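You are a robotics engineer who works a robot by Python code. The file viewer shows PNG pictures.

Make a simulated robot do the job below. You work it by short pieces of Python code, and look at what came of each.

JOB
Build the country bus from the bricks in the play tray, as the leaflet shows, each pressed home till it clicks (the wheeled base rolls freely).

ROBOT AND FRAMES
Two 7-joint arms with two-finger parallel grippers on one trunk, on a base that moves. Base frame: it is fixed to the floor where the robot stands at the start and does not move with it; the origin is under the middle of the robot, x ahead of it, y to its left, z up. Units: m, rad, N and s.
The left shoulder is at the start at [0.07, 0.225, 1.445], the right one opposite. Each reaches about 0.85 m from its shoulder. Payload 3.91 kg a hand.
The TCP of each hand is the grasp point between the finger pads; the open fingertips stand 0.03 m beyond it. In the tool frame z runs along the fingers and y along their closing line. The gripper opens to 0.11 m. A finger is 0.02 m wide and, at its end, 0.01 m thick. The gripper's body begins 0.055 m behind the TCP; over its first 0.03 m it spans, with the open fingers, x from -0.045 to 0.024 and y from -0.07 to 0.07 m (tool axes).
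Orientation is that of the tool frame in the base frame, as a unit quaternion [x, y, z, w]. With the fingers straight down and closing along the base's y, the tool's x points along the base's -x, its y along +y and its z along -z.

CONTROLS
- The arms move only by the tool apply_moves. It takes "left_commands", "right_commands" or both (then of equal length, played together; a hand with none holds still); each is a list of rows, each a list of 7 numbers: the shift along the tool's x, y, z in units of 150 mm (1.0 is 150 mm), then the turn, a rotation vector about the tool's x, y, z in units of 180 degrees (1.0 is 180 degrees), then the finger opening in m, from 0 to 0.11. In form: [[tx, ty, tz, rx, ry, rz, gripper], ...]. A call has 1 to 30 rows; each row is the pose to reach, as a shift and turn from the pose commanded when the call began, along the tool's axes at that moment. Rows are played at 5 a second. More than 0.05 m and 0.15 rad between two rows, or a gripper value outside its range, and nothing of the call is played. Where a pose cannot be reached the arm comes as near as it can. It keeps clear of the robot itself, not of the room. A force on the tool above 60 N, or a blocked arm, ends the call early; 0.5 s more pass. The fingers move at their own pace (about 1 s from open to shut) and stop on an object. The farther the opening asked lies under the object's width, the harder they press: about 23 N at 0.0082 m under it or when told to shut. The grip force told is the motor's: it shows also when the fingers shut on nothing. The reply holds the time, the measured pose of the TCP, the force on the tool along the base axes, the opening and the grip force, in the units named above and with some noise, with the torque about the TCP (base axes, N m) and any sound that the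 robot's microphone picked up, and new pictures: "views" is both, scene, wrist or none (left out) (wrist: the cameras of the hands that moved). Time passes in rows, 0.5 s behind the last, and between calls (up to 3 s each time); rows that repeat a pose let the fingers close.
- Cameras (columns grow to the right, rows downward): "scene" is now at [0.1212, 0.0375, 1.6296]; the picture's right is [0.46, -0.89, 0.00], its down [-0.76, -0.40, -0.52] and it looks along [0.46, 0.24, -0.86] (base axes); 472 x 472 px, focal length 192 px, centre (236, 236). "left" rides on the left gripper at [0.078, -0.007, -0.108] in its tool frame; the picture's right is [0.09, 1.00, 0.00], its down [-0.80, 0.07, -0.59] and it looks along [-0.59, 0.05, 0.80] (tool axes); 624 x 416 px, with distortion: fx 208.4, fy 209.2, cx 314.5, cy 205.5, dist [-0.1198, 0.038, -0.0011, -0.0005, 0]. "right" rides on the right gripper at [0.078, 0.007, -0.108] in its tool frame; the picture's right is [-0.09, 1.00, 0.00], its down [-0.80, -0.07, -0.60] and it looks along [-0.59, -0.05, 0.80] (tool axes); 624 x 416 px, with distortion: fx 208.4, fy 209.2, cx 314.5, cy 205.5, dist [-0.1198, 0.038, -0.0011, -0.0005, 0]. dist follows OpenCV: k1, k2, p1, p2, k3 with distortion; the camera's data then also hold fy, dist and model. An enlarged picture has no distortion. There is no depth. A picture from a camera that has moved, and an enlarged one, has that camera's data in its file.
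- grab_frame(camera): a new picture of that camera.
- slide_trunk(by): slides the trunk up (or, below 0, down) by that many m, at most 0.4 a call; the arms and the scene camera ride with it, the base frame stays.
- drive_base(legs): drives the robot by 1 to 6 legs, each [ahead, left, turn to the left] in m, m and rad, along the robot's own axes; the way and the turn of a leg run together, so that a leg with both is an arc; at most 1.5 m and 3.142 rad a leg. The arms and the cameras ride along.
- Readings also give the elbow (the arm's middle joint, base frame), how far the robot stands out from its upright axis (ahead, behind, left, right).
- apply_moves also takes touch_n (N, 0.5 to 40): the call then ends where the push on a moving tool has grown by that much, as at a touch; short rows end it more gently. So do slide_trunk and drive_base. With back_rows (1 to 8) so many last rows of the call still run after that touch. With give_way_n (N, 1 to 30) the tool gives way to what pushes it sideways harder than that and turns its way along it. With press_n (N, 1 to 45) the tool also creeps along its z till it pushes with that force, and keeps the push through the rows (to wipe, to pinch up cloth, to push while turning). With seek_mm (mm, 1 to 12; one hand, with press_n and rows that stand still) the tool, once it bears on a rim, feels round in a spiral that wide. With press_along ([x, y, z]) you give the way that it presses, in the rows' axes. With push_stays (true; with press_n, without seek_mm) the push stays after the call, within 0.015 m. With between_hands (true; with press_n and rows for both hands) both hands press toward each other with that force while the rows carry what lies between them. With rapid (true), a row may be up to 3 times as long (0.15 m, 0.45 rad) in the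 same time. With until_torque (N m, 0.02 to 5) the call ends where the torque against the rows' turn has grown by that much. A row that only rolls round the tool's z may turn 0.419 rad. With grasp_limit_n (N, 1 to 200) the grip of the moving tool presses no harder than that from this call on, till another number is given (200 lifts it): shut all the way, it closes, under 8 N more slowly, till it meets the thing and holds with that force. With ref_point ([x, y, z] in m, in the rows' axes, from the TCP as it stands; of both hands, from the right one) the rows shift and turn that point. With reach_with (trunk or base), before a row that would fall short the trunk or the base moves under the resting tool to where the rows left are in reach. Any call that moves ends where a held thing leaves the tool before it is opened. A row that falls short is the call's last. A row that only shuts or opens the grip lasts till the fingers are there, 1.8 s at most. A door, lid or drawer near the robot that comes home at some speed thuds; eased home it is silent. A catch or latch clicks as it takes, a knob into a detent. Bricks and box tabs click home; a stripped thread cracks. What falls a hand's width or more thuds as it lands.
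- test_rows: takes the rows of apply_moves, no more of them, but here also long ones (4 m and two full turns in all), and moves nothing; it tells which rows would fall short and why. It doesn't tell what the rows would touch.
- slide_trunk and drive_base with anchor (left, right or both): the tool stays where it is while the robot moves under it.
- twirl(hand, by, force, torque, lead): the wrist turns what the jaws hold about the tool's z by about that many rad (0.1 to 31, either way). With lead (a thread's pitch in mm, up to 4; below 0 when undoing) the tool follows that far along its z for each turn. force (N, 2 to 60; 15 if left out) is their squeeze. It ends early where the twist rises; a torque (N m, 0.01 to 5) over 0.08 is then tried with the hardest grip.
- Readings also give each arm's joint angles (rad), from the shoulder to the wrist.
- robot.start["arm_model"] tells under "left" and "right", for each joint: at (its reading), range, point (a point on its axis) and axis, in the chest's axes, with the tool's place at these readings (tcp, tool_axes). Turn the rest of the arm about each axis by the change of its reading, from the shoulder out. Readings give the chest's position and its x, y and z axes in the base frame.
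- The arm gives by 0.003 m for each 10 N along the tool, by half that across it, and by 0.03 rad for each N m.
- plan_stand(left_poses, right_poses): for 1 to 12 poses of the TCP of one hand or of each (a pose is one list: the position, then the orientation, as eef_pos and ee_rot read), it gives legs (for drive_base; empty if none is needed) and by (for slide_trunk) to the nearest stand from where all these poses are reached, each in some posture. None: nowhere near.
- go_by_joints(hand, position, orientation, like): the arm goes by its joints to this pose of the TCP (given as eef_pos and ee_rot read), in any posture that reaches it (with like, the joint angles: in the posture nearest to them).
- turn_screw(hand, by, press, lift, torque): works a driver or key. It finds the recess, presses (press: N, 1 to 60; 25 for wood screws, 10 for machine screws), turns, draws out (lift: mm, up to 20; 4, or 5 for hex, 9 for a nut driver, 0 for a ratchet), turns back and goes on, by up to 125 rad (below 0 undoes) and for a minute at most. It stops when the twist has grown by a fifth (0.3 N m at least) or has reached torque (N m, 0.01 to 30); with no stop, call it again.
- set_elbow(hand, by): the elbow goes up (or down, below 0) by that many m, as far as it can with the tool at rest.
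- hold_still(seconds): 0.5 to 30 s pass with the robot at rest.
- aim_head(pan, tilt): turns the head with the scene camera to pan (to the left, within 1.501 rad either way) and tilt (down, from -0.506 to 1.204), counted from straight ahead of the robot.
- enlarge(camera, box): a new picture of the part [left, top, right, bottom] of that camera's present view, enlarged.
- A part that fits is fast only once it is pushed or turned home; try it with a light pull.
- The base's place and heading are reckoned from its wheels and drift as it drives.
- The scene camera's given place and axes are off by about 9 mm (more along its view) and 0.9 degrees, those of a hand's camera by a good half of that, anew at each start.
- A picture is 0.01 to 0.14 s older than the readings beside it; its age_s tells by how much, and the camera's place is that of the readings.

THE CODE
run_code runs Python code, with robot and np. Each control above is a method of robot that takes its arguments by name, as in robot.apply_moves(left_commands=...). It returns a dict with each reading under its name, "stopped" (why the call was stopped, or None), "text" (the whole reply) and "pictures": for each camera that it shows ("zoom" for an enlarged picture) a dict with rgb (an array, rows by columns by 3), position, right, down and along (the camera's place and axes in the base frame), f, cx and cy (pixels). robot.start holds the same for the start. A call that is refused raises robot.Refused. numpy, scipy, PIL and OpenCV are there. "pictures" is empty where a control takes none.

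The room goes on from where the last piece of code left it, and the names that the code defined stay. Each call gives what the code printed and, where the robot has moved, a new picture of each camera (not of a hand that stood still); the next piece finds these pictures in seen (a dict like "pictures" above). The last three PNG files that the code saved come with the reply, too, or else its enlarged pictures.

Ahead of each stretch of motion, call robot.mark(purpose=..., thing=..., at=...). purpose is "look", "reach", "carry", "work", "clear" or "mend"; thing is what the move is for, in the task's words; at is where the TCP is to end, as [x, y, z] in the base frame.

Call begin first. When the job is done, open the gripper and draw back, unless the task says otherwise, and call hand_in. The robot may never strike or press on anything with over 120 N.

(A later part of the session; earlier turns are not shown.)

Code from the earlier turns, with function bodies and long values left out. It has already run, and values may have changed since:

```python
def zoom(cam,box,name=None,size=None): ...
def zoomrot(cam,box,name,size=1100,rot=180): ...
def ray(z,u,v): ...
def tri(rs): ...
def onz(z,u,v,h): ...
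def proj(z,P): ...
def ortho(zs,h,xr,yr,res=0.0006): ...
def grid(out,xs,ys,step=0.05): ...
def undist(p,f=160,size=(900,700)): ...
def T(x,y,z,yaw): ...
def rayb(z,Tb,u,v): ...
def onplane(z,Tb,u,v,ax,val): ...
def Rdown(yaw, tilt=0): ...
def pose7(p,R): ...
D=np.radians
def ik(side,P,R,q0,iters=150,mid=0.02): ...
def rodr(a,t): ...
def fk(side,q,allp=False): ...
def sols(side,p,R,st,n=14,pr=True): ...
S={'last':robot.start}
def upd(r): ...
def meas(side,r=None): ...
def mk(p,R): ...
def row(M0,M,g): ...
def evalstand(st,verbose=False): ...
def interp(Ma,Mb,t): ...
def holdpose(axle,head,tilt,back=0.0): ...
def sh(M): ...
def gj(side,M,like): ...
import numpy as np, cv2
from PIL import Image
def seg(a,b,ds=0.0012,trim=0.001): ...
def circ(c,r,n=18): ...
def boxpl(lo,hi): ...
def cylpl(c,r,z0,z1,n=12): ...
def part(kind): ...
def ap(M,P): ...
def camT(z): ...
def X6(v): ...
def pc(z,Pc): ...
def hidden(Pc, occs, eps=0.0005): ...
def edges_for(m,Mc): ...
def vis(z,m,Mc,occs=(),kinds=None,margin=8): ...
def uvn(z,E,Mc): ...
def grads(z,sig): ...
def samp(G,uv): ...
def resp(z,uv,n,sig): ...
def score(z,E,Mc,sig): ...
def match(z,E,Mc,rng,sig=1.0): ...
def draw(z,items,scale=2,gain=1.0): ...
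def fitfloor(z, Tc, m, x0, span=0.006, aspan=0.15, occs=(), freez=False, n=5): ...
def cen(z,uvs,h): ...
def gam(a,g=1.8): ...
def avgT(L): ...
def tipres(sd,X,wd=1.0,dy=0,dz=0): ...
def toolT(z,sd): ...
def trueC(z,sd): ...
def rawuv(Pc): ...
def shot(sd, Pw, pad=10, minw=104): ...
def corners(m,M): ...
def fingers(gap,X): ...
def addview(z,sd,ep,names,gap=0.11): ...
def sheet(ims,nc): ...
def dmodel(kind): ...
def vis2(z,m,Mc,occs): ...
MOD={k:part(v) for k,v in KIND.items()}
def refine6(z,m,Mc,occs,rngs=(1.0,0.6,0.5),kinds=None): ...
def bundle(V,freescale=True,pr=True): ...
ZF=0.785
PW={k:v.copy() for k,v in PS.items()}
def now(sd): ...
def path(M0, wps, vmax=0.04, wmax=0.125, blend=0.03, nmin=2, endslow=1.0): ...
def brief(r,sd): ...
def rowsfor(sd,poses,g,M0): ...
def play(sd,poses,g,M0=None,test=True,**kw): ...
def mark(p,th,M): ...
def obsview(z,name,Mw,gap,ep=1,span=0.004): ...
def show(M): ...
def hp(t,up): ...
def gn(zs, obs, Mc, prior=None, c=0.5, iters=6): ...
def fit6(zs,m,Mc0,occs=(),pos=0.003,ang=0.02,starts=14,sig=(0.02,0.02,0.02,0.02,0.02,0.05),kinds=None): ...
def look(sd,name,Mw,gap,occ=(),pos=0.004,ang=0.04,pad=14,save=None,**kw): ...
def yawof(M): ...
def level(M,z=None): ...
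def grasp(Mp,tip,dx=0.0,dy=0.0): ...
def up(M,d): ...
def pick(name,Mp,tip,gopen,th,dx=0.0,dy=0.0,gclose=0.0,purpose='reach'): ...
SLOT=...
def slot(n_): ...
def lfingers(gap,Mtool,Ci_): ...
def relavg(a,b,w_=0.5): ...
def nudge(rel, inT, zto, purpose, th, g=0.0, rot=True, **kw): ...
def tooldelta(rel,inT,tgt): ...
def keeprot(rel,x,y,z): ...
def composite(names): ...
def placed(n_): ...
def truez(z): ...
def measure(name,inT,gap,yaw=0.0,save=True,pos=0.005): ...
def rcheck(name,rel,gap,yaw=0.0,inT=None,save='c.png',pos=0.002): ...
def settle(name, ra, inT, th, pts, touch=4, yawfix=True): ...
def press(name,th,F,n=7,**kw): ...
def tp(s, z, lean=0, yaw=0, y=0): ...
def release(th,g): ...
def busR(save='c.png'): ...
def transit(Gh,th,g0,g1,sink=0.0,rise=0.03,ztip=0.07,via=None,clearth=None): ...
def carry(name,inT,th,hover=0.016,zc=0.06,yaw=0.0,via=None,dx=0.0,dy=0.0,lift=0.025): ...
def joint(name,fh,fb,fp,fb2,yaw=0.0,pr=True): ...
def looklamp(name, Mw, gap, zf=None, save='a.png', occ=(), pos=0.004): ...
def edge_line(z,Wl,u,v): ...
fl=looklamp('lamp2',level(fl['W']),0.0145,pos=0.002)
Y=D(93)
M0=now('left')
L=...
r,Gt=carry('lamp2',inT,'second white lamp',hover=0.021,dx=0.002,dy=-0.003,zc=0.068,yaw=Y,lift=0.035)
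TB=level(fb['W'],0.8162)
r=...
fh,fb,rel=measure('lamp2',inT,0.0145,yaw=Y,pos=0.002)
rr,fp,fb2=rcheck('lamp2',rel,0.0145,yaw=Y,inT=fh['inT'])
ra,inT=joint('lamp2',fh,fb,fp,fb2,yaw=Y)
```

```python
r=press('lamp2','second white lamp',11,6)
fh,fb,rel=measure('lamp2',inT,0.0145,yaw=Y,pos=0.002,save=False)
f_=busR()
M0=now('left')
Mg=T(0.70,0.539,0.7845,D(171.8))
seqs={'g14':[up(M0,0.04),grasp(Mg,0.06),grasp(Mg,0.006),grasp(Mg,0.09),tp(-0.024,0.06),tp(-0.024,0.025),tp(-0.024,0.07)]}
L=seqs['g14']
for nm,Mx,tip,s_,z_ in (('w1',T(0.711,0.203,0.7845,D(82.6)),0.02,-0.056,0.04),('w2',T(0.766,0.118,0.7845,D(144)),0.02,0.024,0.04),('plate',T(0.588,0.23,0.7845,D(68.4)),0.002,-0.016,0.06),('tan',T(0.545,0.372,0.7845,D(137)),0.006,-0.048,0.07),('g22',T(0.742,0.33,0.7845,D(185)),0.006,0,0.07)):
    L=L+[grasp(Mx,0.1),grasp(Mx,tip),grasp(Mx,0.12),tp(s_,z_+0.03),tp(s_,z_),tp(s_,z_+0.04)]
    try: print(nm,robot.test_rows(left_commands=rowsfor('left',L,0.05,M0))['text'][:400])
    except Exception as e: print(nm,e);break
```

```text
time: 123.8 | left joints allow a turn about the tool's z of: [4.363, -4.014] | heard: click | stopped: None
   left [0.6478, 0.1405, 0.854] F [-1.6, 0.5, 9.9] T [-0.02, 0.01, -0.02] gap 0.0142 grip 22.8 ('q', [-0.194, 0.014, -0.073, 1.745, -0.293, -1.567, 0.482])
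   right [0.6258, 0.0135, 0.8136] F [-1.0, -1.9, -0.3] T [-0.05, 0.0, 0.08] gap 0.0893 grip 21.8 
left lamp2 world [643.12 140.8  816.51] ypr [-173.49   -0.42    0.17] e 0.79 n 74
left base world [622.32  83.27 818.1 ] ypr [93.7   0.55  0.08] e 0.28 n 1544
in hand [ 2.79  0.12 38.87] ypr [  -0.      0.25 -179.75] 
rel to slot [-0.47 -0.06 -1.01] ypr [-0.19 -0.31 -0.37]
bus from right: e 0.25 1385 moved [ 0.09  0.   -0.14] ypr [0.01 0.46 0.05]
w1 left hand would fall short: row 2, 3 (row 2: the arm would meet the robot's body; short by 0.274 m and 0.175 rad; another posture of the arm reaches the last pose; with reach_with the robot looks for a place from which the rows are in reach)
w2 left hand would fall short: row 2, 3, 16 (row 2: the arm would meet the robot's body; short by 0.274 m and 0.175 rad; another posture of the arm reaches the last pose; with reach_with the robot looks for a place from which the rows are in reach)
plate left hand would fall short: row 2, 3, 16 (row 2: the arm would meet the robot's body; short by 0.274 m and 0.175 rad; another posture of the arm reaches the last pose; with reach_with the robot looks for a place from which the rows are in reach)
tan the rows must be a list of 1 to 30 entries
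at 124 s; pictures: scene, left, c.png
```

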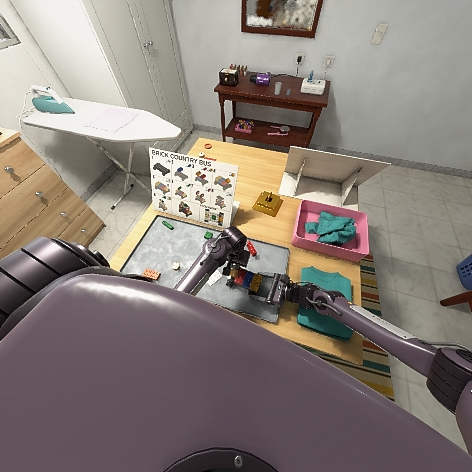

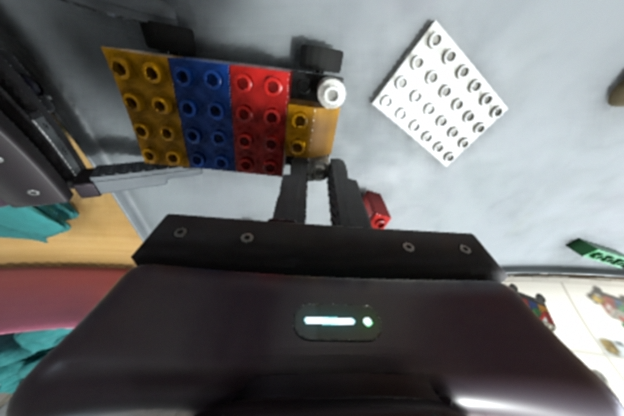

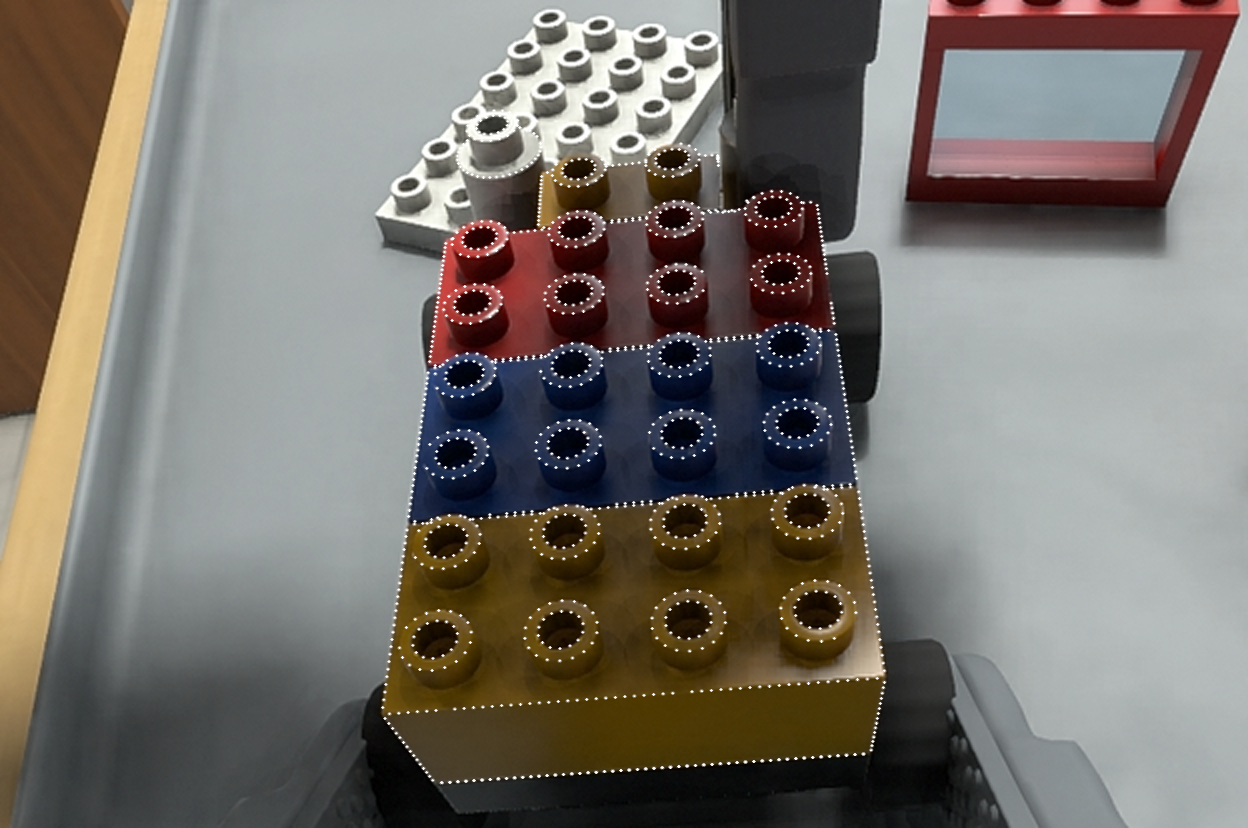

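```python
placed('lamp2')
rl=S['last'];CH=mk(rl['chest position'],np.array(rl['chest axes']).T);CHi=np.linalg.inv(CH)
qn=np.array(rl['left_joint angles']);P,RR=fk('left',qn);print(ap(CH,P),rl['left_eef_pos'])
def ikw(M,q0,it=40,mid=0.02):
    Mc=CHi@M;return ik('left',Mc[:3,3],Mc[:3,:3],q0,it,mid)
M0=now('left')
for rise,Gx in ((0.06,grasp(Mg,0.085)),(0.09,grasp(T(0.66,0.5,0.7845,D(171.8)),0.10))):
    q1,e,_=ikw(up(M0,rise),qn,20,0);q2,e2,pts=ikw(Gx,[0.98,1.02,-1.6,0.95,-0.9,0.1,1.36]);print(q1,e,q2,e2,ap(CH,pts[3]))
    for t in np.linspace(0,1,9):
        P,RR,pts,_=fk('left',q1*(1-t)+q2*t,True);Rw=CH[:3,:3]@RR;print(ap(CH,P)[0],Rw[:,2].round(2),np.degrees(np.arctan2(Rw[1,0],Rw[0,0])).round(),ap(CH,pts[3])[0].round(2),ap(CH,pts[5])[0].round(2))
# self-motion at the raised pose
q=ikw(up(M0,0.05),qn,20,0)[0];Mc=CHi@up(M0,0.05)
for i in range(41):
    p,r_,pts,axs=fk('left',q,True);J=np.r_[np.cross(axs,p-pts).T,axs.T];nv=np.linalg.svd(J)[2][-1]
    if (i==0 and nv[2]>0) or (i>0 and nv@nv0<0): nv=-nv
    nv0=nv
    if i%4==0: print(q.round(2),ap(CH,pts[3])[0].round(2))
    q=ik('left',Mc[:3,3],Mc[:3,:3],q+0.1*nv,4,0)[0]
```

```text
[[0.6436 0.1391 0.8554]] [0.6478, 0.1405, 0.854]
[-0.1856 -0.051  -0.0259  1.8994 -0.3177 -1.7428  0.4426] 3.8646068904244257e-16 [ 1.0742  1.0778 -1.5908  0.8245 -1.0886  0.1303  1.2069] 4.737749506709319e-16 [[0.4638 0.4381 1.2923]]
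[0.646  0.141  0.9154] [-0.  0. -1.] -173.0 [0.29 0.17 1.07] [0.65 0.14 1.11]
[0.7179 0.0982 0.916 ] [ 0.23  0.01 -0.97] 173.0 [0.34 0.21 1.07] [0.67 0.1  1.1 ]
[0.7618 0.0675 0.9063] [ 0.37 -0.03 -0.93] 160.0 [0.38 0.24 1.08] [0.69 0.07 1.08]
[0.7845 0.0668 0.8824] [ 0.41 -0.08 -0.91] 149.0 [0.42 0.28 1.1 ] [0.71 0.08 1.05]
[0.7942 0.1074 0.8518] [ 0.38 -0.1  -0.92] 142.0 [0.45 0.32 1.13] [0.72 0.13 1.03]
[0.7944 0.1895 0.8292] [ 0.3  -0.07 -0.95] 141.0 [0.48 0.35 1.17] [0.74 0.2  1.01]
[0.7823 0.3017 0.8279] [ 0.19 -0.02 -0.98] 146.0 [0.48 0.38 1.21] [0.75 0.31 1.01]
[0.752  0.4249 0.853 ] [ 0.08  0.01 -1.  ] 156.0 [0.48 0.41 1.25] [0.74 0.42 1.04]
[0.7    0.539  0.8995] [ 0.  0. -1.] 172.0 [0.46 0.44 1.29] [0.7  0.54 1.09]
[-0.1726 -0.0805 -0.0145  1.97   -0.32   -1.8301  0.4241] 4.276240025159855e-16 [ 1.0121  1.2906 -1.5211  1.2465 -1.0761  0.0112  1.3808] 7.822442603150686e-16 [[0.4104 0.4659 1.3146]]
[0.646  0.141  0.9454] [-0.  0. -1.] -173.0 [0.3  0.16 1.07] [0.65 0.14 1.14]
[0.7214 0.1094 0.9598] [ 0.27  0.05 -0.96] 175.0 [0.34 0.21 1.07] [0.67 0.1  1.14]
[0.7685 0.0819 0.9633] [ 0.45  0.01 -0.9 ] 161.0 [0.38 0.25 1.08] [0.68 0.08 1.13]
[0.7921 0.0769 0.9486] [ 0.52 -0.04 -0.85] 149.0 [0.42 0.3  1.11] [0.69 0.09 1.11]
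[0.7993 0.108  0.9208] [ 0.5  -0.08 -0.86] 141.0 [0.44 0.34 1.14] [0.7  0.12 1.08]
[0.7933 0.1791 0.8932] [ 0.41 -0.06 -0.91] 140.0 [0.46 0.38 1.18] [0.71 0.19 1.07]
[0.7714 0.2812 0.88  ] [ 0.29 -0.02 -0.96] 145.0 [0.46 0.42 1.23] [0.72 0.28 1.06]
[0.7278 0.3956 0.8882] [ 0.14  0.02 -0.99] 156.0 [0.44 0.44 1.28] [0.7  0.39 1.08]
[0.66   0.5    0.9145] [ 0.  0. -1.] 172.0 [0.41 0.47 1.31] [0.66 0.5  1.1 ]
[-0.19 -0.04 -0.03  1.87 -0.31 -1.71  0.45] [0.29 0.17 1.07]
[-0.19  0.02 -0.13  1.88  0.01 -1.71  0.24] [0.29 0.19 1.07]
[-0.17  0.08 -0.23  1.87  0.33 -1.71  0.03] [0.3  0.2  1.07]
[-0.13  0.14 -0.34  1.85  0.64 -1.73 -0.17] [0.31 0.22 1.07]
[-0.06  0.2  -0.44  1.81  0.96 -1.77 -0.38] [0.33 0.23 1.07]
[ 0.02  0.26 -0.57  1.76  1.26 -1.83 -0.56] [0.35 0.25 1.07]
[ 0.11  0.33 -0.69  1.72  1.47 -1.91 -0.67] [0.37 0.27 1.08]
[ 0.11  0.33 -0.69  1.72  1.47 -1.91 -0.67] [0.37 0.27 1.08]
[ 0.11  0.33 -0.69  1.72  1.47 -1.91 -0.67] [0.37 0.27 1.08]
[ 0.11  0.33 -0.69  1.72  1.47 -1.91 -0.67] [0.37 0.27 1.08]
[ 0.11  0.33 -0.69  1.72  1.47 -1.91 -0.67] [0.37 0.27 1.08]
at 124 s; pictures: none, as the robot has not moved
```

```python
zN=zoom('scene',[140,140,250,250],'a.png',1100)
zO=robot.start['pictures']['scene'];pn=robot.grab_frame(camera='scene')['pictures']['scene']
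LF=[]
for a,b in (((192.6,135),(149.5,148)),((269.5,149),(239,166)),((257.5,205),(228,231))):
    p,e=tri([ray(zO,*a),ray(pn,*b)]);LF.append(p);print(p,e)
nL=np.cross(LF[1]-LF[0],LF[2]-LF[0]);nL/=np.linalg.norm(nL);nL*=-np.sign(nL[0]);print(nL)
KEY=np.array([(0,0.02,0.03),(0,-0.02,0.03),(0.024,0.07,-0.055),(0.024,-0.07,-0.055),(-0.024,0.07,-0.055),(-0.024,-0.07,-0.055),(-0.045,0.03,-0.055),(-0.045,-0.03,-0.055),(0.095,0,-0.1),(-0.06,0,-0.19),(0,0.06,-0.19),(0,-0.06,-0.19)])
def evalj(A,B,like):
    q1,e,_=ikw(A,qn,25,0);q2,e2,_=ikw(B,like);dl=9;zl=9;dev=0;zt=9
    for t in np.linspace(0,1,17):
        P,RR=fk('left',q1*(1-t)+q2*t);M=CH@mk(P,RR);K=ap(M,KEY)
        dl=min(dl,((K-LF[0])@nL).min());zl=min(zl,K[:,2].min());zt=min(zt,M[2,3])
        u=(B-A)[:3,3];tt=np.clip((M-A)[:3,3]@u/(u@u),0,1);dev=max(dev,np.linalg.norm((M-A)[:3,3]-tt*u))
    return q1,q2,e,e2,dl,zl,dev,min(A[2,3],B[2,3])-zt
for pa,pb in (((0.64,0.15,0.94),(0.60,0.48,0.95)),((0.60,0.20,0.94),(0.60,0.48,0.95)),((0.58,0.22,0.93),(0.62,0.48,0.97)),((0.58,0.22,0.93),(0.58,0.42,0.95)),((0.6,0.2,0.93),(0.58,0.35,0.95))):
    A=mk(pa,Rdown(D(186)));B=mk(pb,Rdown(D(172)))
    q1,q2,e,e2,dl,zl,dev,sk=evalj(A,B,[1.0,1.2,-1.7,1.6,-0.9,0,1.5]);print(pa,pb,q1.round(2),q2.round(2),round(e,3),round(e2,3),'leaflet %.3f lowest %.3f dev %.3f sink %.3f'%(dl,zl,dev,sk),robot.test_rows(left_commands=rowsfor('left',[up(M0,0.04),A],0.02,M0))['text'][:60])
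```

```text
[0.8899 0.701  1.0312] [np.float64(0.001226560785765515), np.float64(0.0012265607857661147)]
[0.9648 0.2906 1.0345] [np.float64(0.0008756384750022671), np.float64(0.0008756384750024554)]
[0.7884 0.2525 0.8135] [np.float64(0.0013144417481868135), np.float64(0.0013144417481867983)]
[-0.7631 -0.1341  0.6322]
(0.64, 0.15, 0.94) (0.6, 0.48, 0.95) [-0.2  -0.08  0.01  1.98 -0.33 -1.81  0.4 ] [ 1.02  1.54 -1.53  1.61 -1.07 -0.03  1.49] 0.0 0.0 leaflet 0.064 lowest 0.896 dev 0.168 sink 0.012 left hand would fall short: row 2 (row 2: the arm would meet
(0.6, 0.2, 0.94) (0.6, 0.48, 0.95) [-0.32 -0.15  0.19  2.1  -0.38 -1.79  0.25] [ 1.02  1.54 -1.53  1.61 -1.07 -0.03  1.49] 0.0 0.0 leaflet 0.074 lowest 0.899 dev 0.228 sink 0.010 left hand would fall short: row 2 (row 2: the arm would meet
(0.58, 0.22, 0.93) (0.62, 0.48, 0.97) [-0.38 -0.18  0.27  2.13 -0.4  -1.74  0.18] [ 1.09  1.5  -1.52  1.57 -1.16 -0.03  1.49] 0.0 0.0 leaflet 0.076 lowest 0.900 dev 0.269 sink 0.000 left hand would fall short: row 2 (row 2: the arm would meet
(0.58, 0.22, 0.93) (0.58, 0.42, 0.95) [-0.38 -0.18  0.27  2.13 -0.4  -1.74  0.18] [ 0.99  1.57 -1.53  1.83 -1.06 -0.13  1.66] 0.0 0.0 leaflet 0.113 lowest 0.900 dev 0.265 sink 0.000 left hand would fall short: row 2 (row 2: the arm would meet
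(0.6, 0.2, 0.93) (0.58, 0.35, 0.95) [-0.33 -0.14  0.19  2.08 -0.38 -1.76  0.25] [ 1.    1.49 -1.54  1.97 -1.1  -0.24  1.86] 0.0 0.0 leaflet 0.139 lowest 0.900 dev 0.249 sink 0.000 left hand would fall short: row 2 (row 2: the arm would meet
at 124 s; pictures: scene, a.png
```

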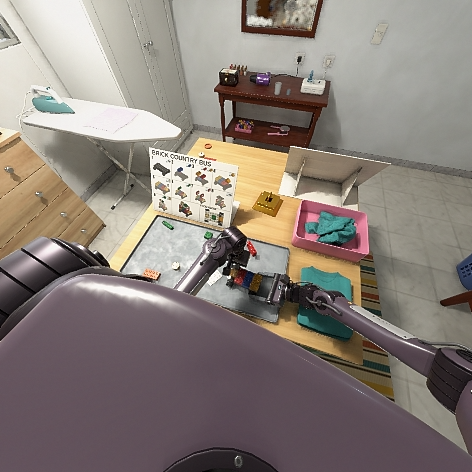

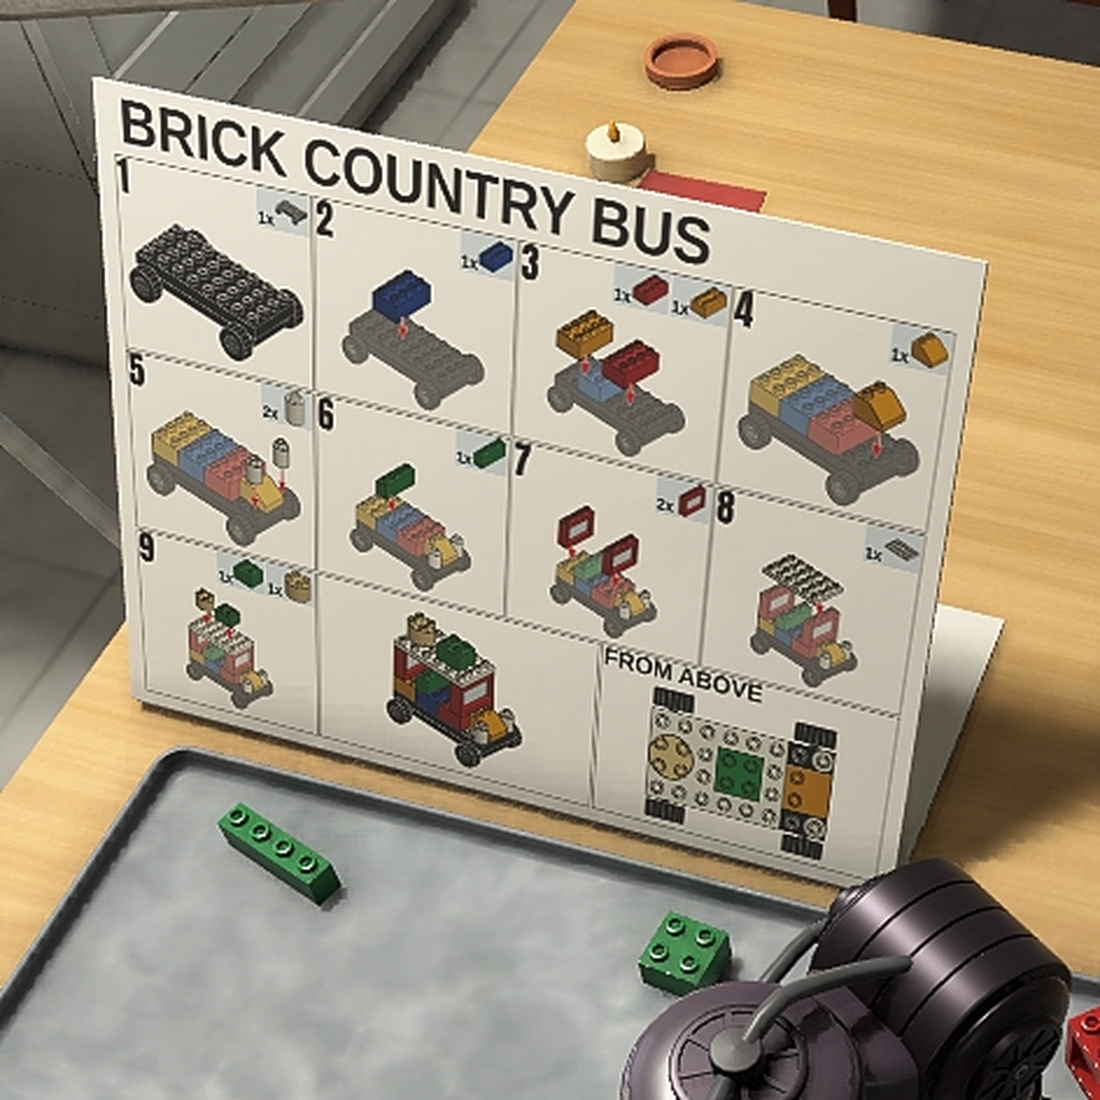

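```python
for pa,pb in (((0.65,0.14,0.93),(0.62,0.50,0.95)),((0.65,0.14,0.95),(0.64,0.50,0.95)),((0.68,0.15,0.95),(0.64,0.50,0.95)),((0.70,0.18,0.95),(0.66,0.50,0.95)),((0.72,0.2,0.95),(0.68,0.53,0.95)),((0.70,0.15,0.95),(0.69,0.53,0.94)),((0.74,0.2,0.94),(0.69,0.53,0.94))):
    A=mk(pa,Rdown(D(186)));B=mk(pb,Rdown(D(172)))
    q1,q2,e,e2,dl,zl,dev,sk=evalj(A,B,[1.0,1.2,-1.7,1.3,-0.9,0,1.5]);print(pa,pb,q1.round(2),q2.round(2),round(e,3),round(e2,3),'leaflet %.3f lowest %.3f dev %.3f sink %.3f'%(dl,zl,dev,sk),robot.test_rows(left_commands=rowsfor('left',[up(M0,0.04),A],0.02,M0))['text'][:100])
z=zoom('scene',[190,186,230,210],'a.png',1500)
z=zoom('scene',[172,186,198,220],'b.png',1200)
```

```text
(0.65, 0.14, 0.93) (0.62, 0.5, 0.95) [-0.17 -0.07 -0.02  1.92 -0.32 -1.78  0.43] [ 1.06  1.47 -1.54  1.47 -1.1  -0.    1.43] 0.0 0.0 leaflet 0.043 lowest 0.888 dev 0.160 sink 0.010 every row is in reach
(0.65, 0.14, 0.95) (0.64, 0.5, 0.95) [-0.16 -0.09 -0.01  1.97 -0.32 -1.84  0.42] [ 1.09  1.41 -1.55  1.4  -1.13  0.    1.42] 0.0 0.0 leaflet 0.036 lowest 0.888 dev 0.166 sink 0.030 left hand would fall short: row 2 (row 2: the arm would meet the robot's body; short by 0.008 m and 
(0.68, 0.15, 0.95) (0.64, 0.5, 0.95) [-0.06 -0.09  0.02  1.87 -0.33 -1.84  0.39] [ 1.09  1.41 -1.55  1.4  -1.13  0.    1.42] 0.0 0.0 leaflet 0.029 lowest 0.899 dev 0.167 sink 0.019 left hand would fall short: row 2 (row 2: the arm would meet the robot's body; short by 0.032 m and 
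(0.7, 0.18, 0.95) (0.66, 0.5, 0.95) [ 0.01 -0.09  0.12  1.81 -0.35 -1.84  0.32] [ 1.13  1.35 -1.57  1.32 -1.15  0.01  1.41] 0.0 0.0 leaflet 0.017 lowest 0.907 dev 0.185 sink 0.011 left hand would fall short: row 2 (row 2: the arm would meet the robot's body; short by 0.031 m and 
(0.72, 0.2, 0.95) (0.68, 0.53, 0.95) [ 0.08 -0.08  0.17  1.73 -0.36 -1.84  0.29] [ 1.18  1.26 -1.6   1.12 -1.17  0.07  1.3 ] 0.0 0.0 leaflet -0.009 lowest 0.902 dev 0.188 sink 0.015 left hand would fall short: row 2 (row 2: the arm would meet the robot's body; short by 0.049 m and 
(0.7, 0.15, 0.95) (0.69, 0.53, 0.94) [ 0.01 -0.09  0.03  1.81 -0.32 -1.84  0.39] [ 1.17  1.21 -1.61  1.05 -1.15  0.08  1.29] 0.0 0.0 leaflet -0.015 lowest 0.872 dev 0.165 sink 0.035 left hand would fall short: row 2 (row 2: the arm would meet the robot's body; short by 0.01 m and 0
(0.74, 0.2, 0.94) (0.69, 0.53, 0.94) [ 0.14 -0.06  0.16  1.64 -0.35 -1.8   0.3 ] [ 1.17  1.21 -1.61  1.05 -1.15  0.08  1.29] 0.0 0.0 leaflet -0.023 lowest 0.892 dev 0.175 sink 0.015 left hand would fall short: row 2 (row 2: the arm would meet the robot's body; short by 0.017 m and
at 124 s; pictures: scene, a.png, b.png
```

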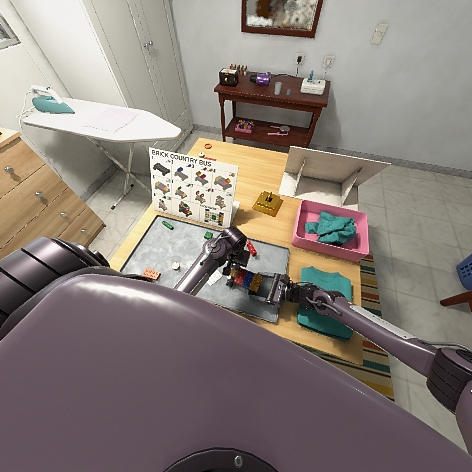

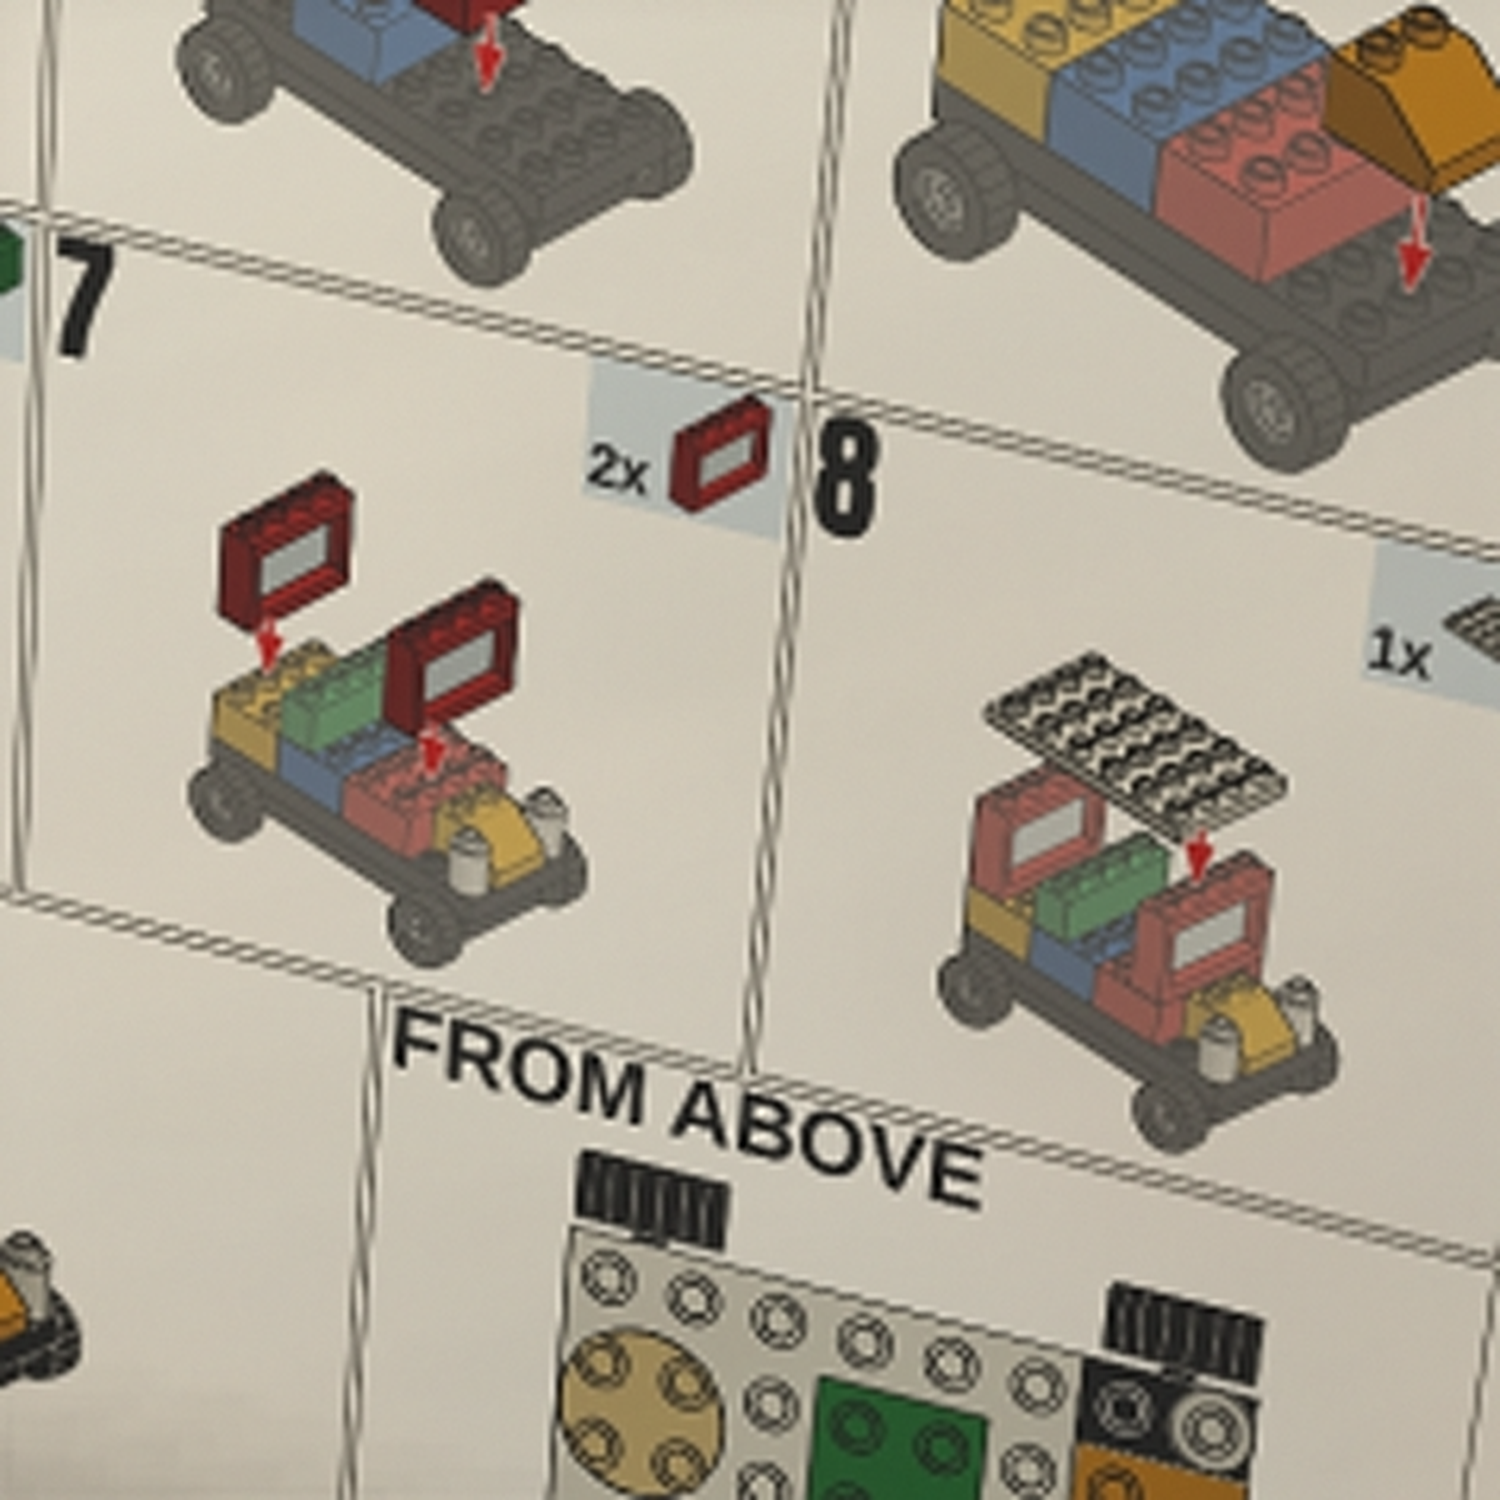

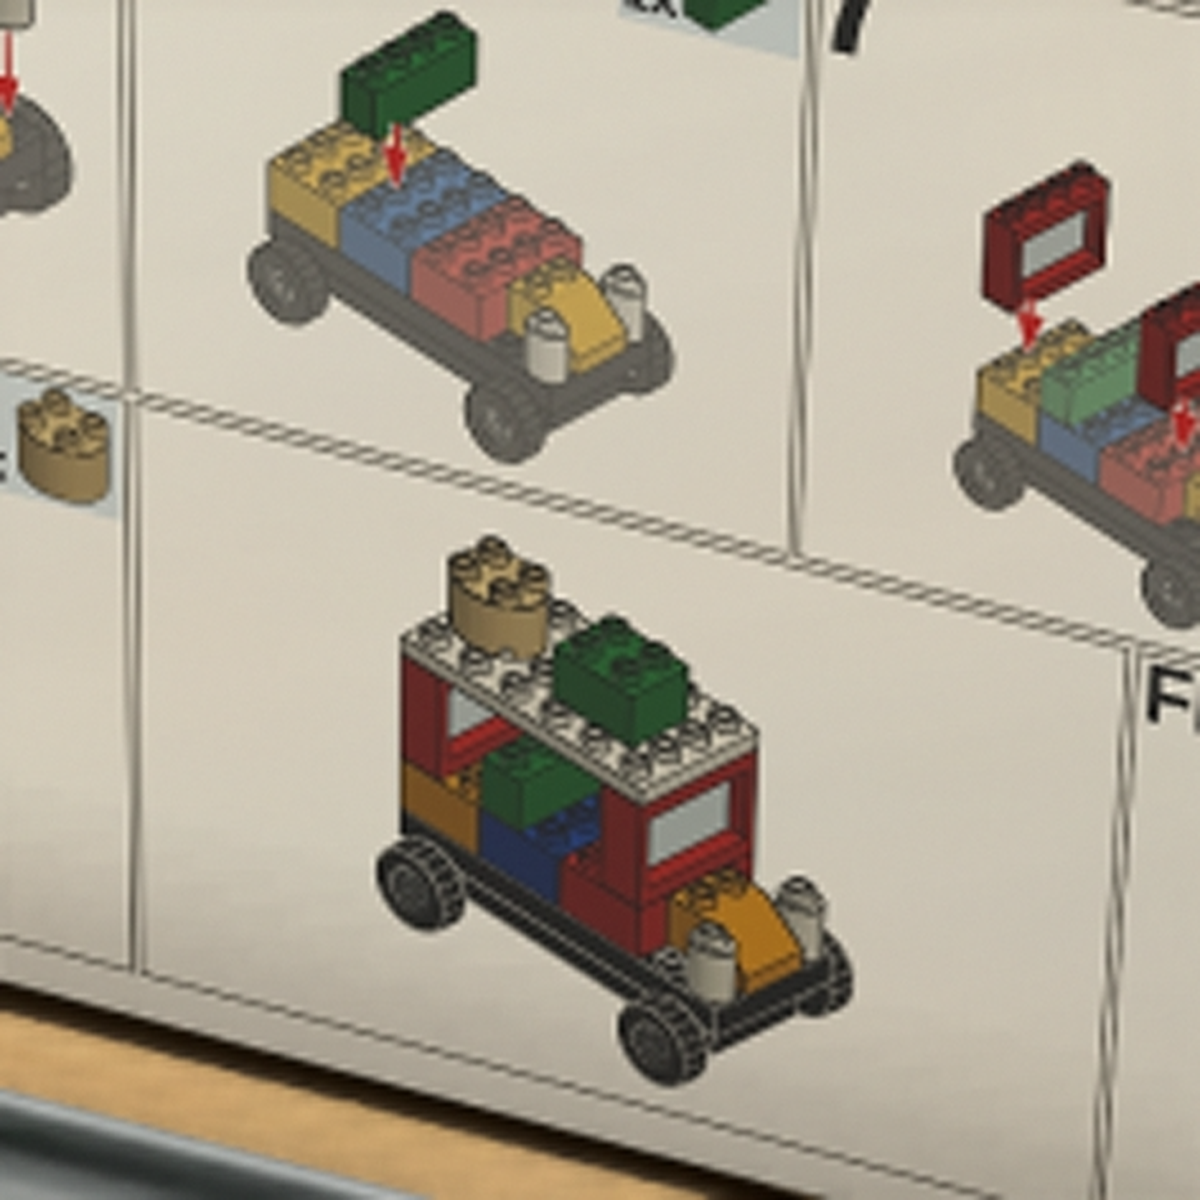

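```python
import inspect
print(SLOT); print(list(MOD.keys())); print(show(TB)); print(show(now('left')))
```

```text
{'blue': (-0.016, 0, 0), 'amber': (-0.048, 0, 0), 'red': (0.016, 0, 0), 'slope': (0.048, 0, 0), 'lamp1': (0.056, 0.024, 0), 'lamp2': (0.056, -0.024, 0), 'g14': (-0.024, 0, 0.0192), 'w1': (-0.056, 0, 0.0192), 'w2': (0.024, 0, 0.0192), 'plate': (-0.016, 0, 0.0576), 'tan': (-0.048, 0, 0.064), 'g22': (0, 0, 0.064)}
['blue', 'red', 'amber', 'orange', 'g14', 'tan', 'lamp1', 'lamp2', 'plate', 'g22', 'w1', 'w2', 'slope', 'base']
[622.48  83.08 816.2 ] ypr [93.64  0.    0.  ]
[646.03 140.96 855.38] ypr [-173.5    -0.17  179.92]
at 124 s; pictures: none, as the robot has not moved
```

```python
p=robot.grab_frame(camera='scene')['pictures']['scene']
Image.fromarray(p['rgb']).resize((944,944),Image.LANCZOS).save('a.png')
print(p['position'],p['along'])
qn=np.array(S['last']['left_joint angles']);print(qn)
print(show(Mg))
A=mk([0.65,0.14,0.93],Rdown(D(186)))
for pos in ([0.60,0.48,0.95],[0.62,0.50,0.93],[0.64,0.50,0.93],[0.62,0.46,0.94]):
    B=mk(pos,Rdown(D(172)))
    o=evalj(A,B,[1.02,1.5,-1.53,1.55,-1.08,0,1.47]);print(pos,np.round(o[1],2),np.round(o[2:],4))
```

```text
[ 0.3713 -0.0045  1.5503] [ 0.4714  0.2423 -0.848 ]
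[-0.194  0.014 -0.073  1.745 -0.293 -1.567  0.482]
[700.  539.  784.5] ypr [171.8   0.    0. ]
[0.6, 0.48, 0.95] [ 0.94  1.54 -1.45  1.61 -1.08 -0.03  1.49] [0.     0.     0.0592 0.892  0.1512 0.0061]
[0.62, 0.5, 0.93] [ 0.95  1.44 -1.47  1.43 -1.06 -0.01  1.42] [0.     0.     0.037  0.8664 0.1476 0.0318]
[0.64, 0.5, 0.93] [ 0.98  1.38 -1.48  1.36 -1.09 -0.    1.4 ] [0.     0.     0.0283 0.8641 0.152  0.0341]
[0.62, 0.46, 0.94] [ 0.96  1.46 -1.46  1.58 -1.09 -0.07  1.53] [0.     0.     0.057  0.8875 0.1547 0.011 ]
at 124 s; pictures: a.png
```

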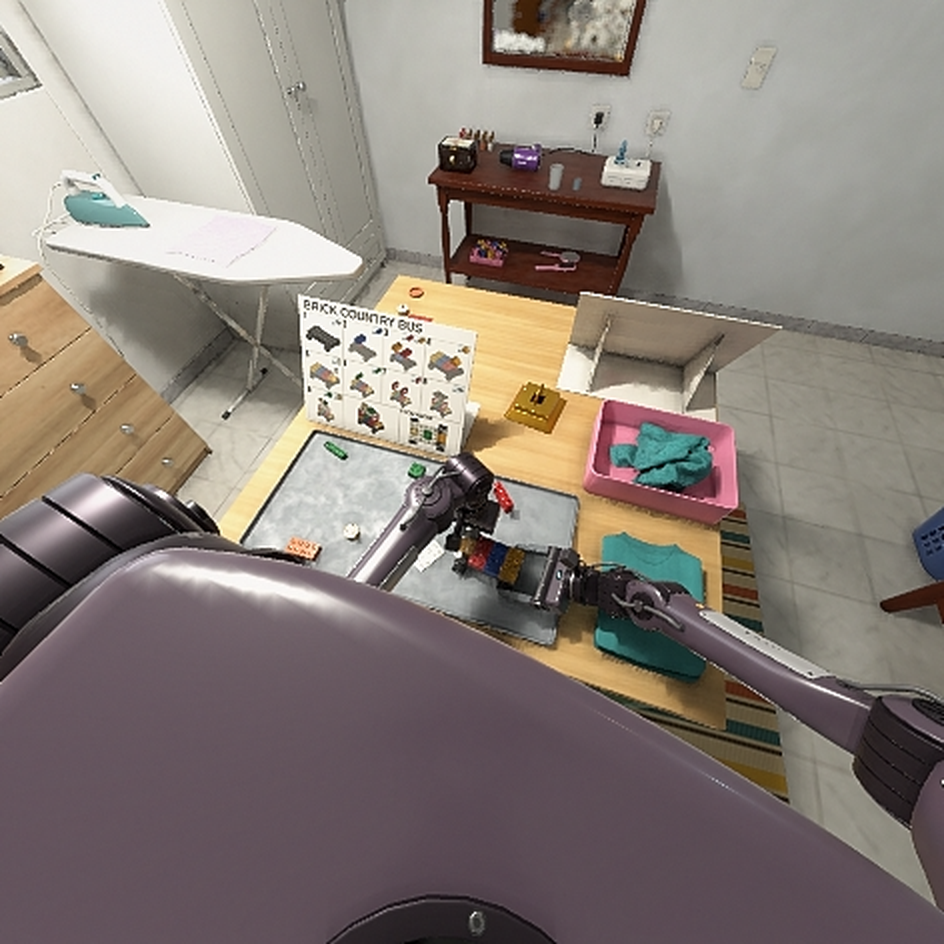

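```python
z=zoom('scene',[148,143,242,237],'a.png',1100)
z=zoom('scene',[168,182,232,232],'b.png',1100)
```

```text
at 124 s; pictures: a.png, b.png
```

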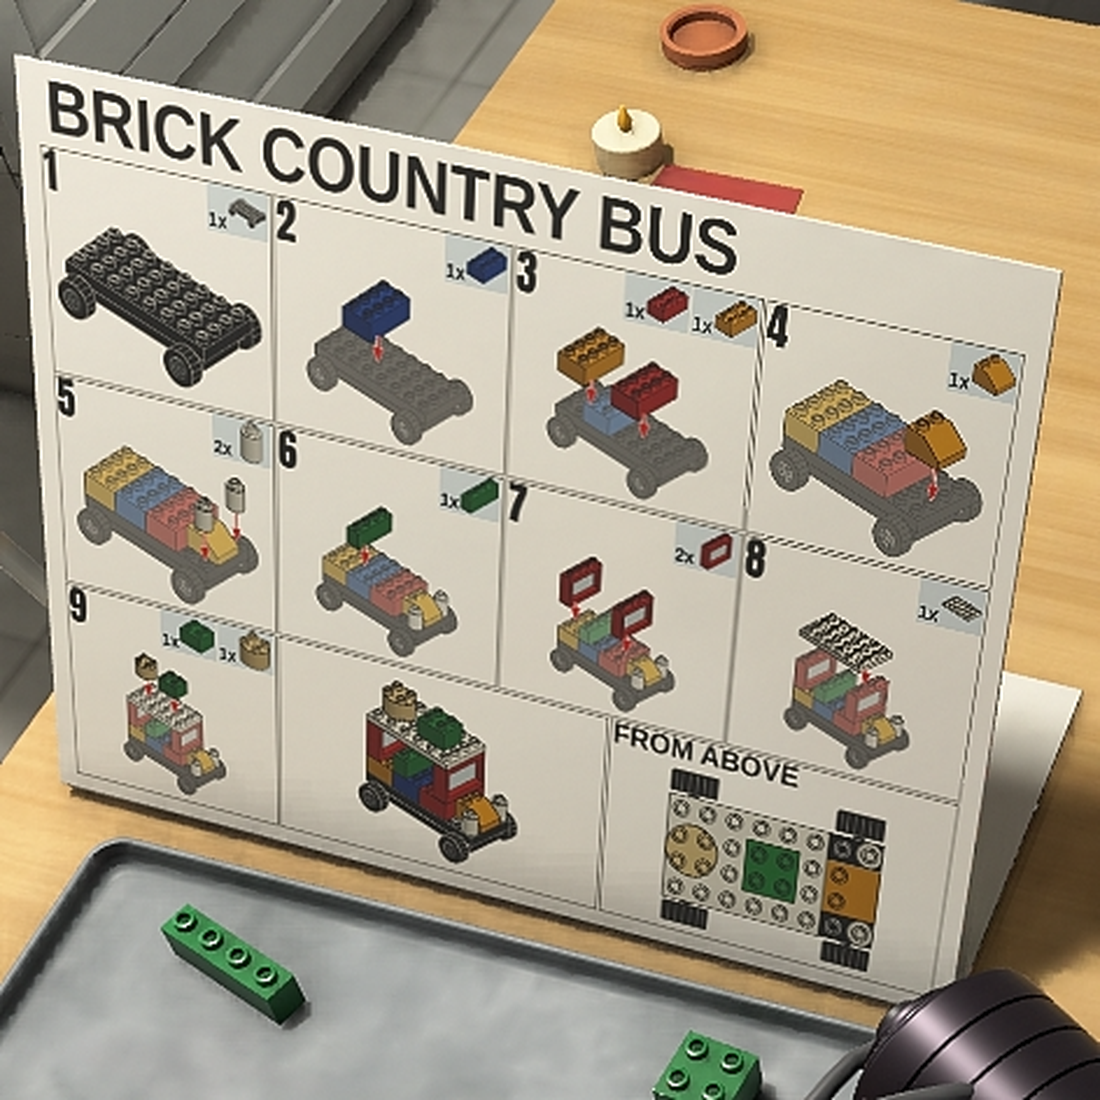

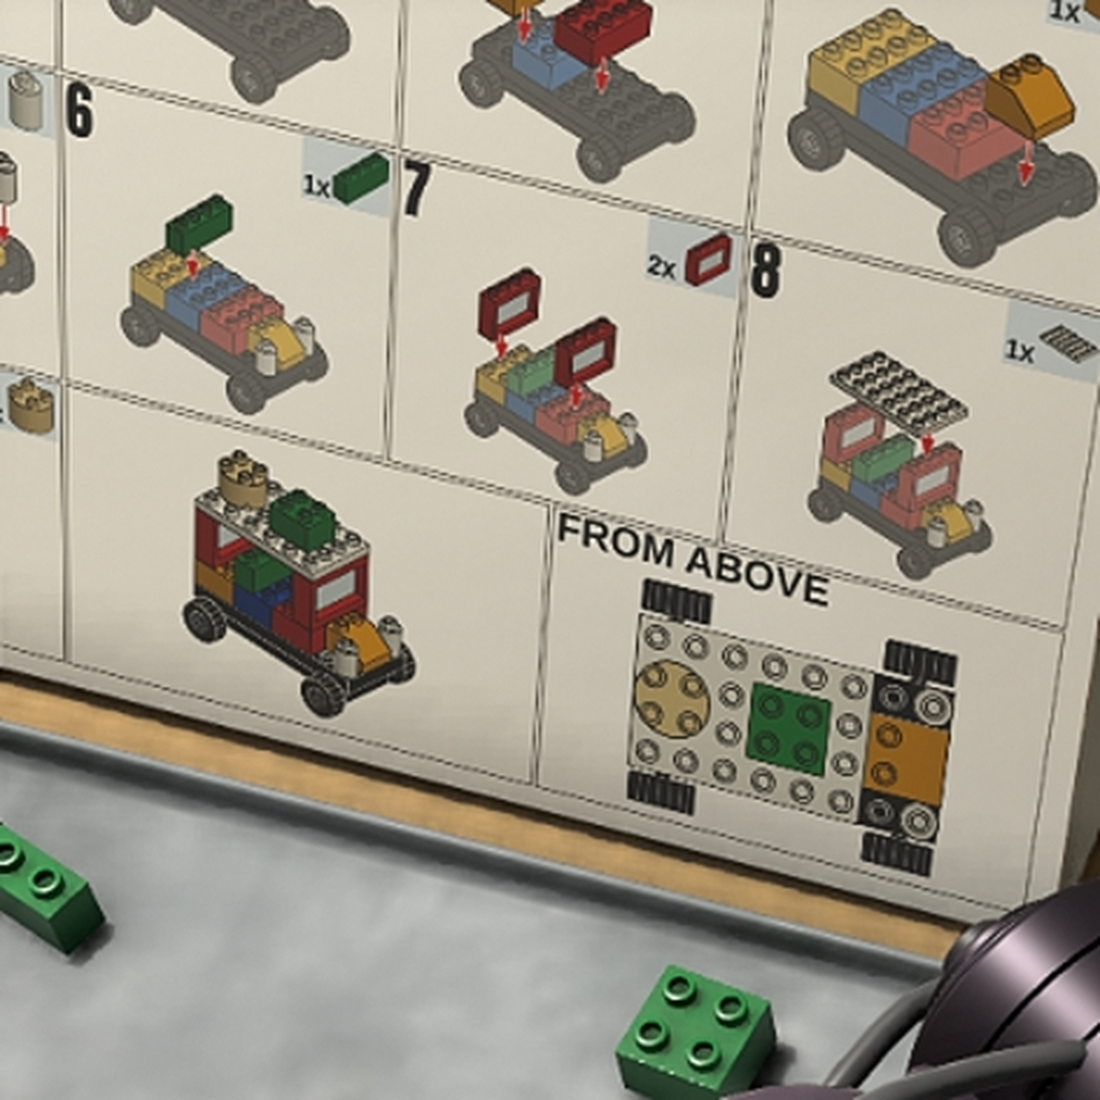

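```python
r=release('second white lamp',0.0215)
Mn=now('left');print(show(Mn))
M0=up(Mn,-0.004)
A=mk([Mn[0,3],Mn[1,3],0.93],Rdown(yawof(Mn)))
ps=path(Mn,[A],vmax=0.04)
print(len(ps),[round(M[2,3],4) for M in ps])
g=[0.0215 if i<len(ps)-1 else 0.03 for i in range(len(ps))]
mark('clear','second white lamp',A)
r=play('left',ps,g,M0)
```

```text
time: 125.3 | left joints allow a turn about the tool's z of: [4.363, -3.84] | stopped: None
   left [0.6481, 0.141, 0.8523] F [0.4, 0.3, 0.3] T [-0.04, -0.01, 0.01] gap 0.0215 grip 0.0 ('q', [-0.194, 0.014, -0.075, 1.747, -0.291, -1.569, 0.483])
   right [0.6262, 0.0124, 0.8129] F [-0.1, 0.2, -0.4] T [0.02, -0.01, 0.06] gap 0.0893 grip 21.7 
[647.01 140.39 853.5 ] ypr [-173.46   -0.23  179.92]
5 [np.float64(0.8603), np.float64(0.8808), np.float64(0.9081), np.float64(0.9245), np.float64(0.93)]
time: 127.2 | left joints allow a turn about the tool's z of: [0.0, -3.491] | stopped: None
   left [0.6463, 0.1416, 0.9293] F [0.6, 0.3, -0.2] T [0.01, 0.01, 0.02] gap 0.0295 grip 0.0 ('q', [-0.185, -0.105, 0.019, 1.946, -0.443, -1.794, 0.511])
   right [0.6262, 0.0123, 0.8128] F [-0.1, -0.7, 0.3] T [0.0, 0.02, 0.01] gap 0.0893 grip 21.7
at 127 s; pictures: scene, left
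```

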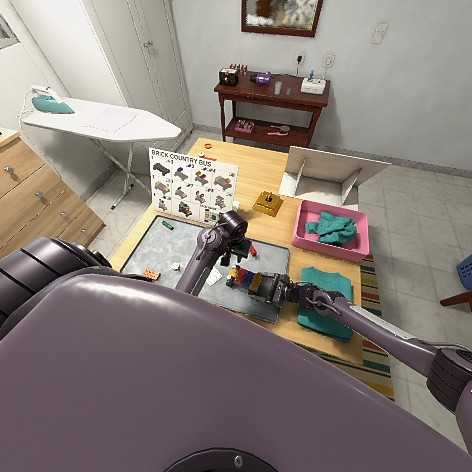

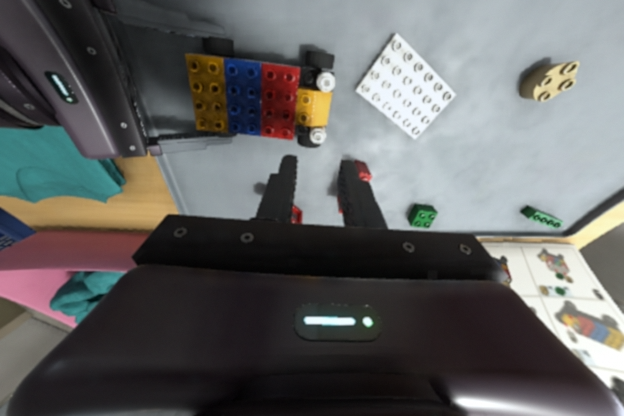

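```python
fb=look('left','base',TB,0.03,pos=0.004,ang=0.015,pad=6,save='a.png')
Mpl=T(0.588,0.230,ZF,D(68.4));fpl=look('left','plate',Mpl,0.03,save='b.png')
Mtan=T(0.545,0.372,ZF,D(137));ft=look('left','tan',Mtan,0.03,pos=0.006,ang=0.1)
Mg22=T(0.742,0.33,ZF,D(185));f22=look('left','g22',Mg22,0.03,pos=0.008,ang=0.1,save='c.png')
f14=look('left','g14',Mg,0.03,pos=0.008,ang=0.05)
print(MOD['g14']['h'],MOD['w1']['h'],MOD['plate']['h'],MOD['tan']['h'])
```

```text
left base world [621.91  84.45 817.4 ] ypr [93.62  0.5   0.28] e 0.29 n 1681
left plate world [587.12 230.79 785.45] ypr [68.27 -0.19 -0.02] e 0.16 n 1022
left tan world [544.04 373.94 784.71] ypr [136.81  -0.39  -0.15] e 0.3 n 240
left g22 world [742.61 331.57 784.02] ypr [-176.59    0.06    0.01] e 0.17 n 140
left g14 world [705.84 552.3  782.71] ypr [171.5    1.74  -0.17] e 0.36 n 220
0.019047036066407695 0.03809407213281539 0.006349012022135898 0.019047036066407695
at 127 s; pictures: a.png, b.png, c.png
```

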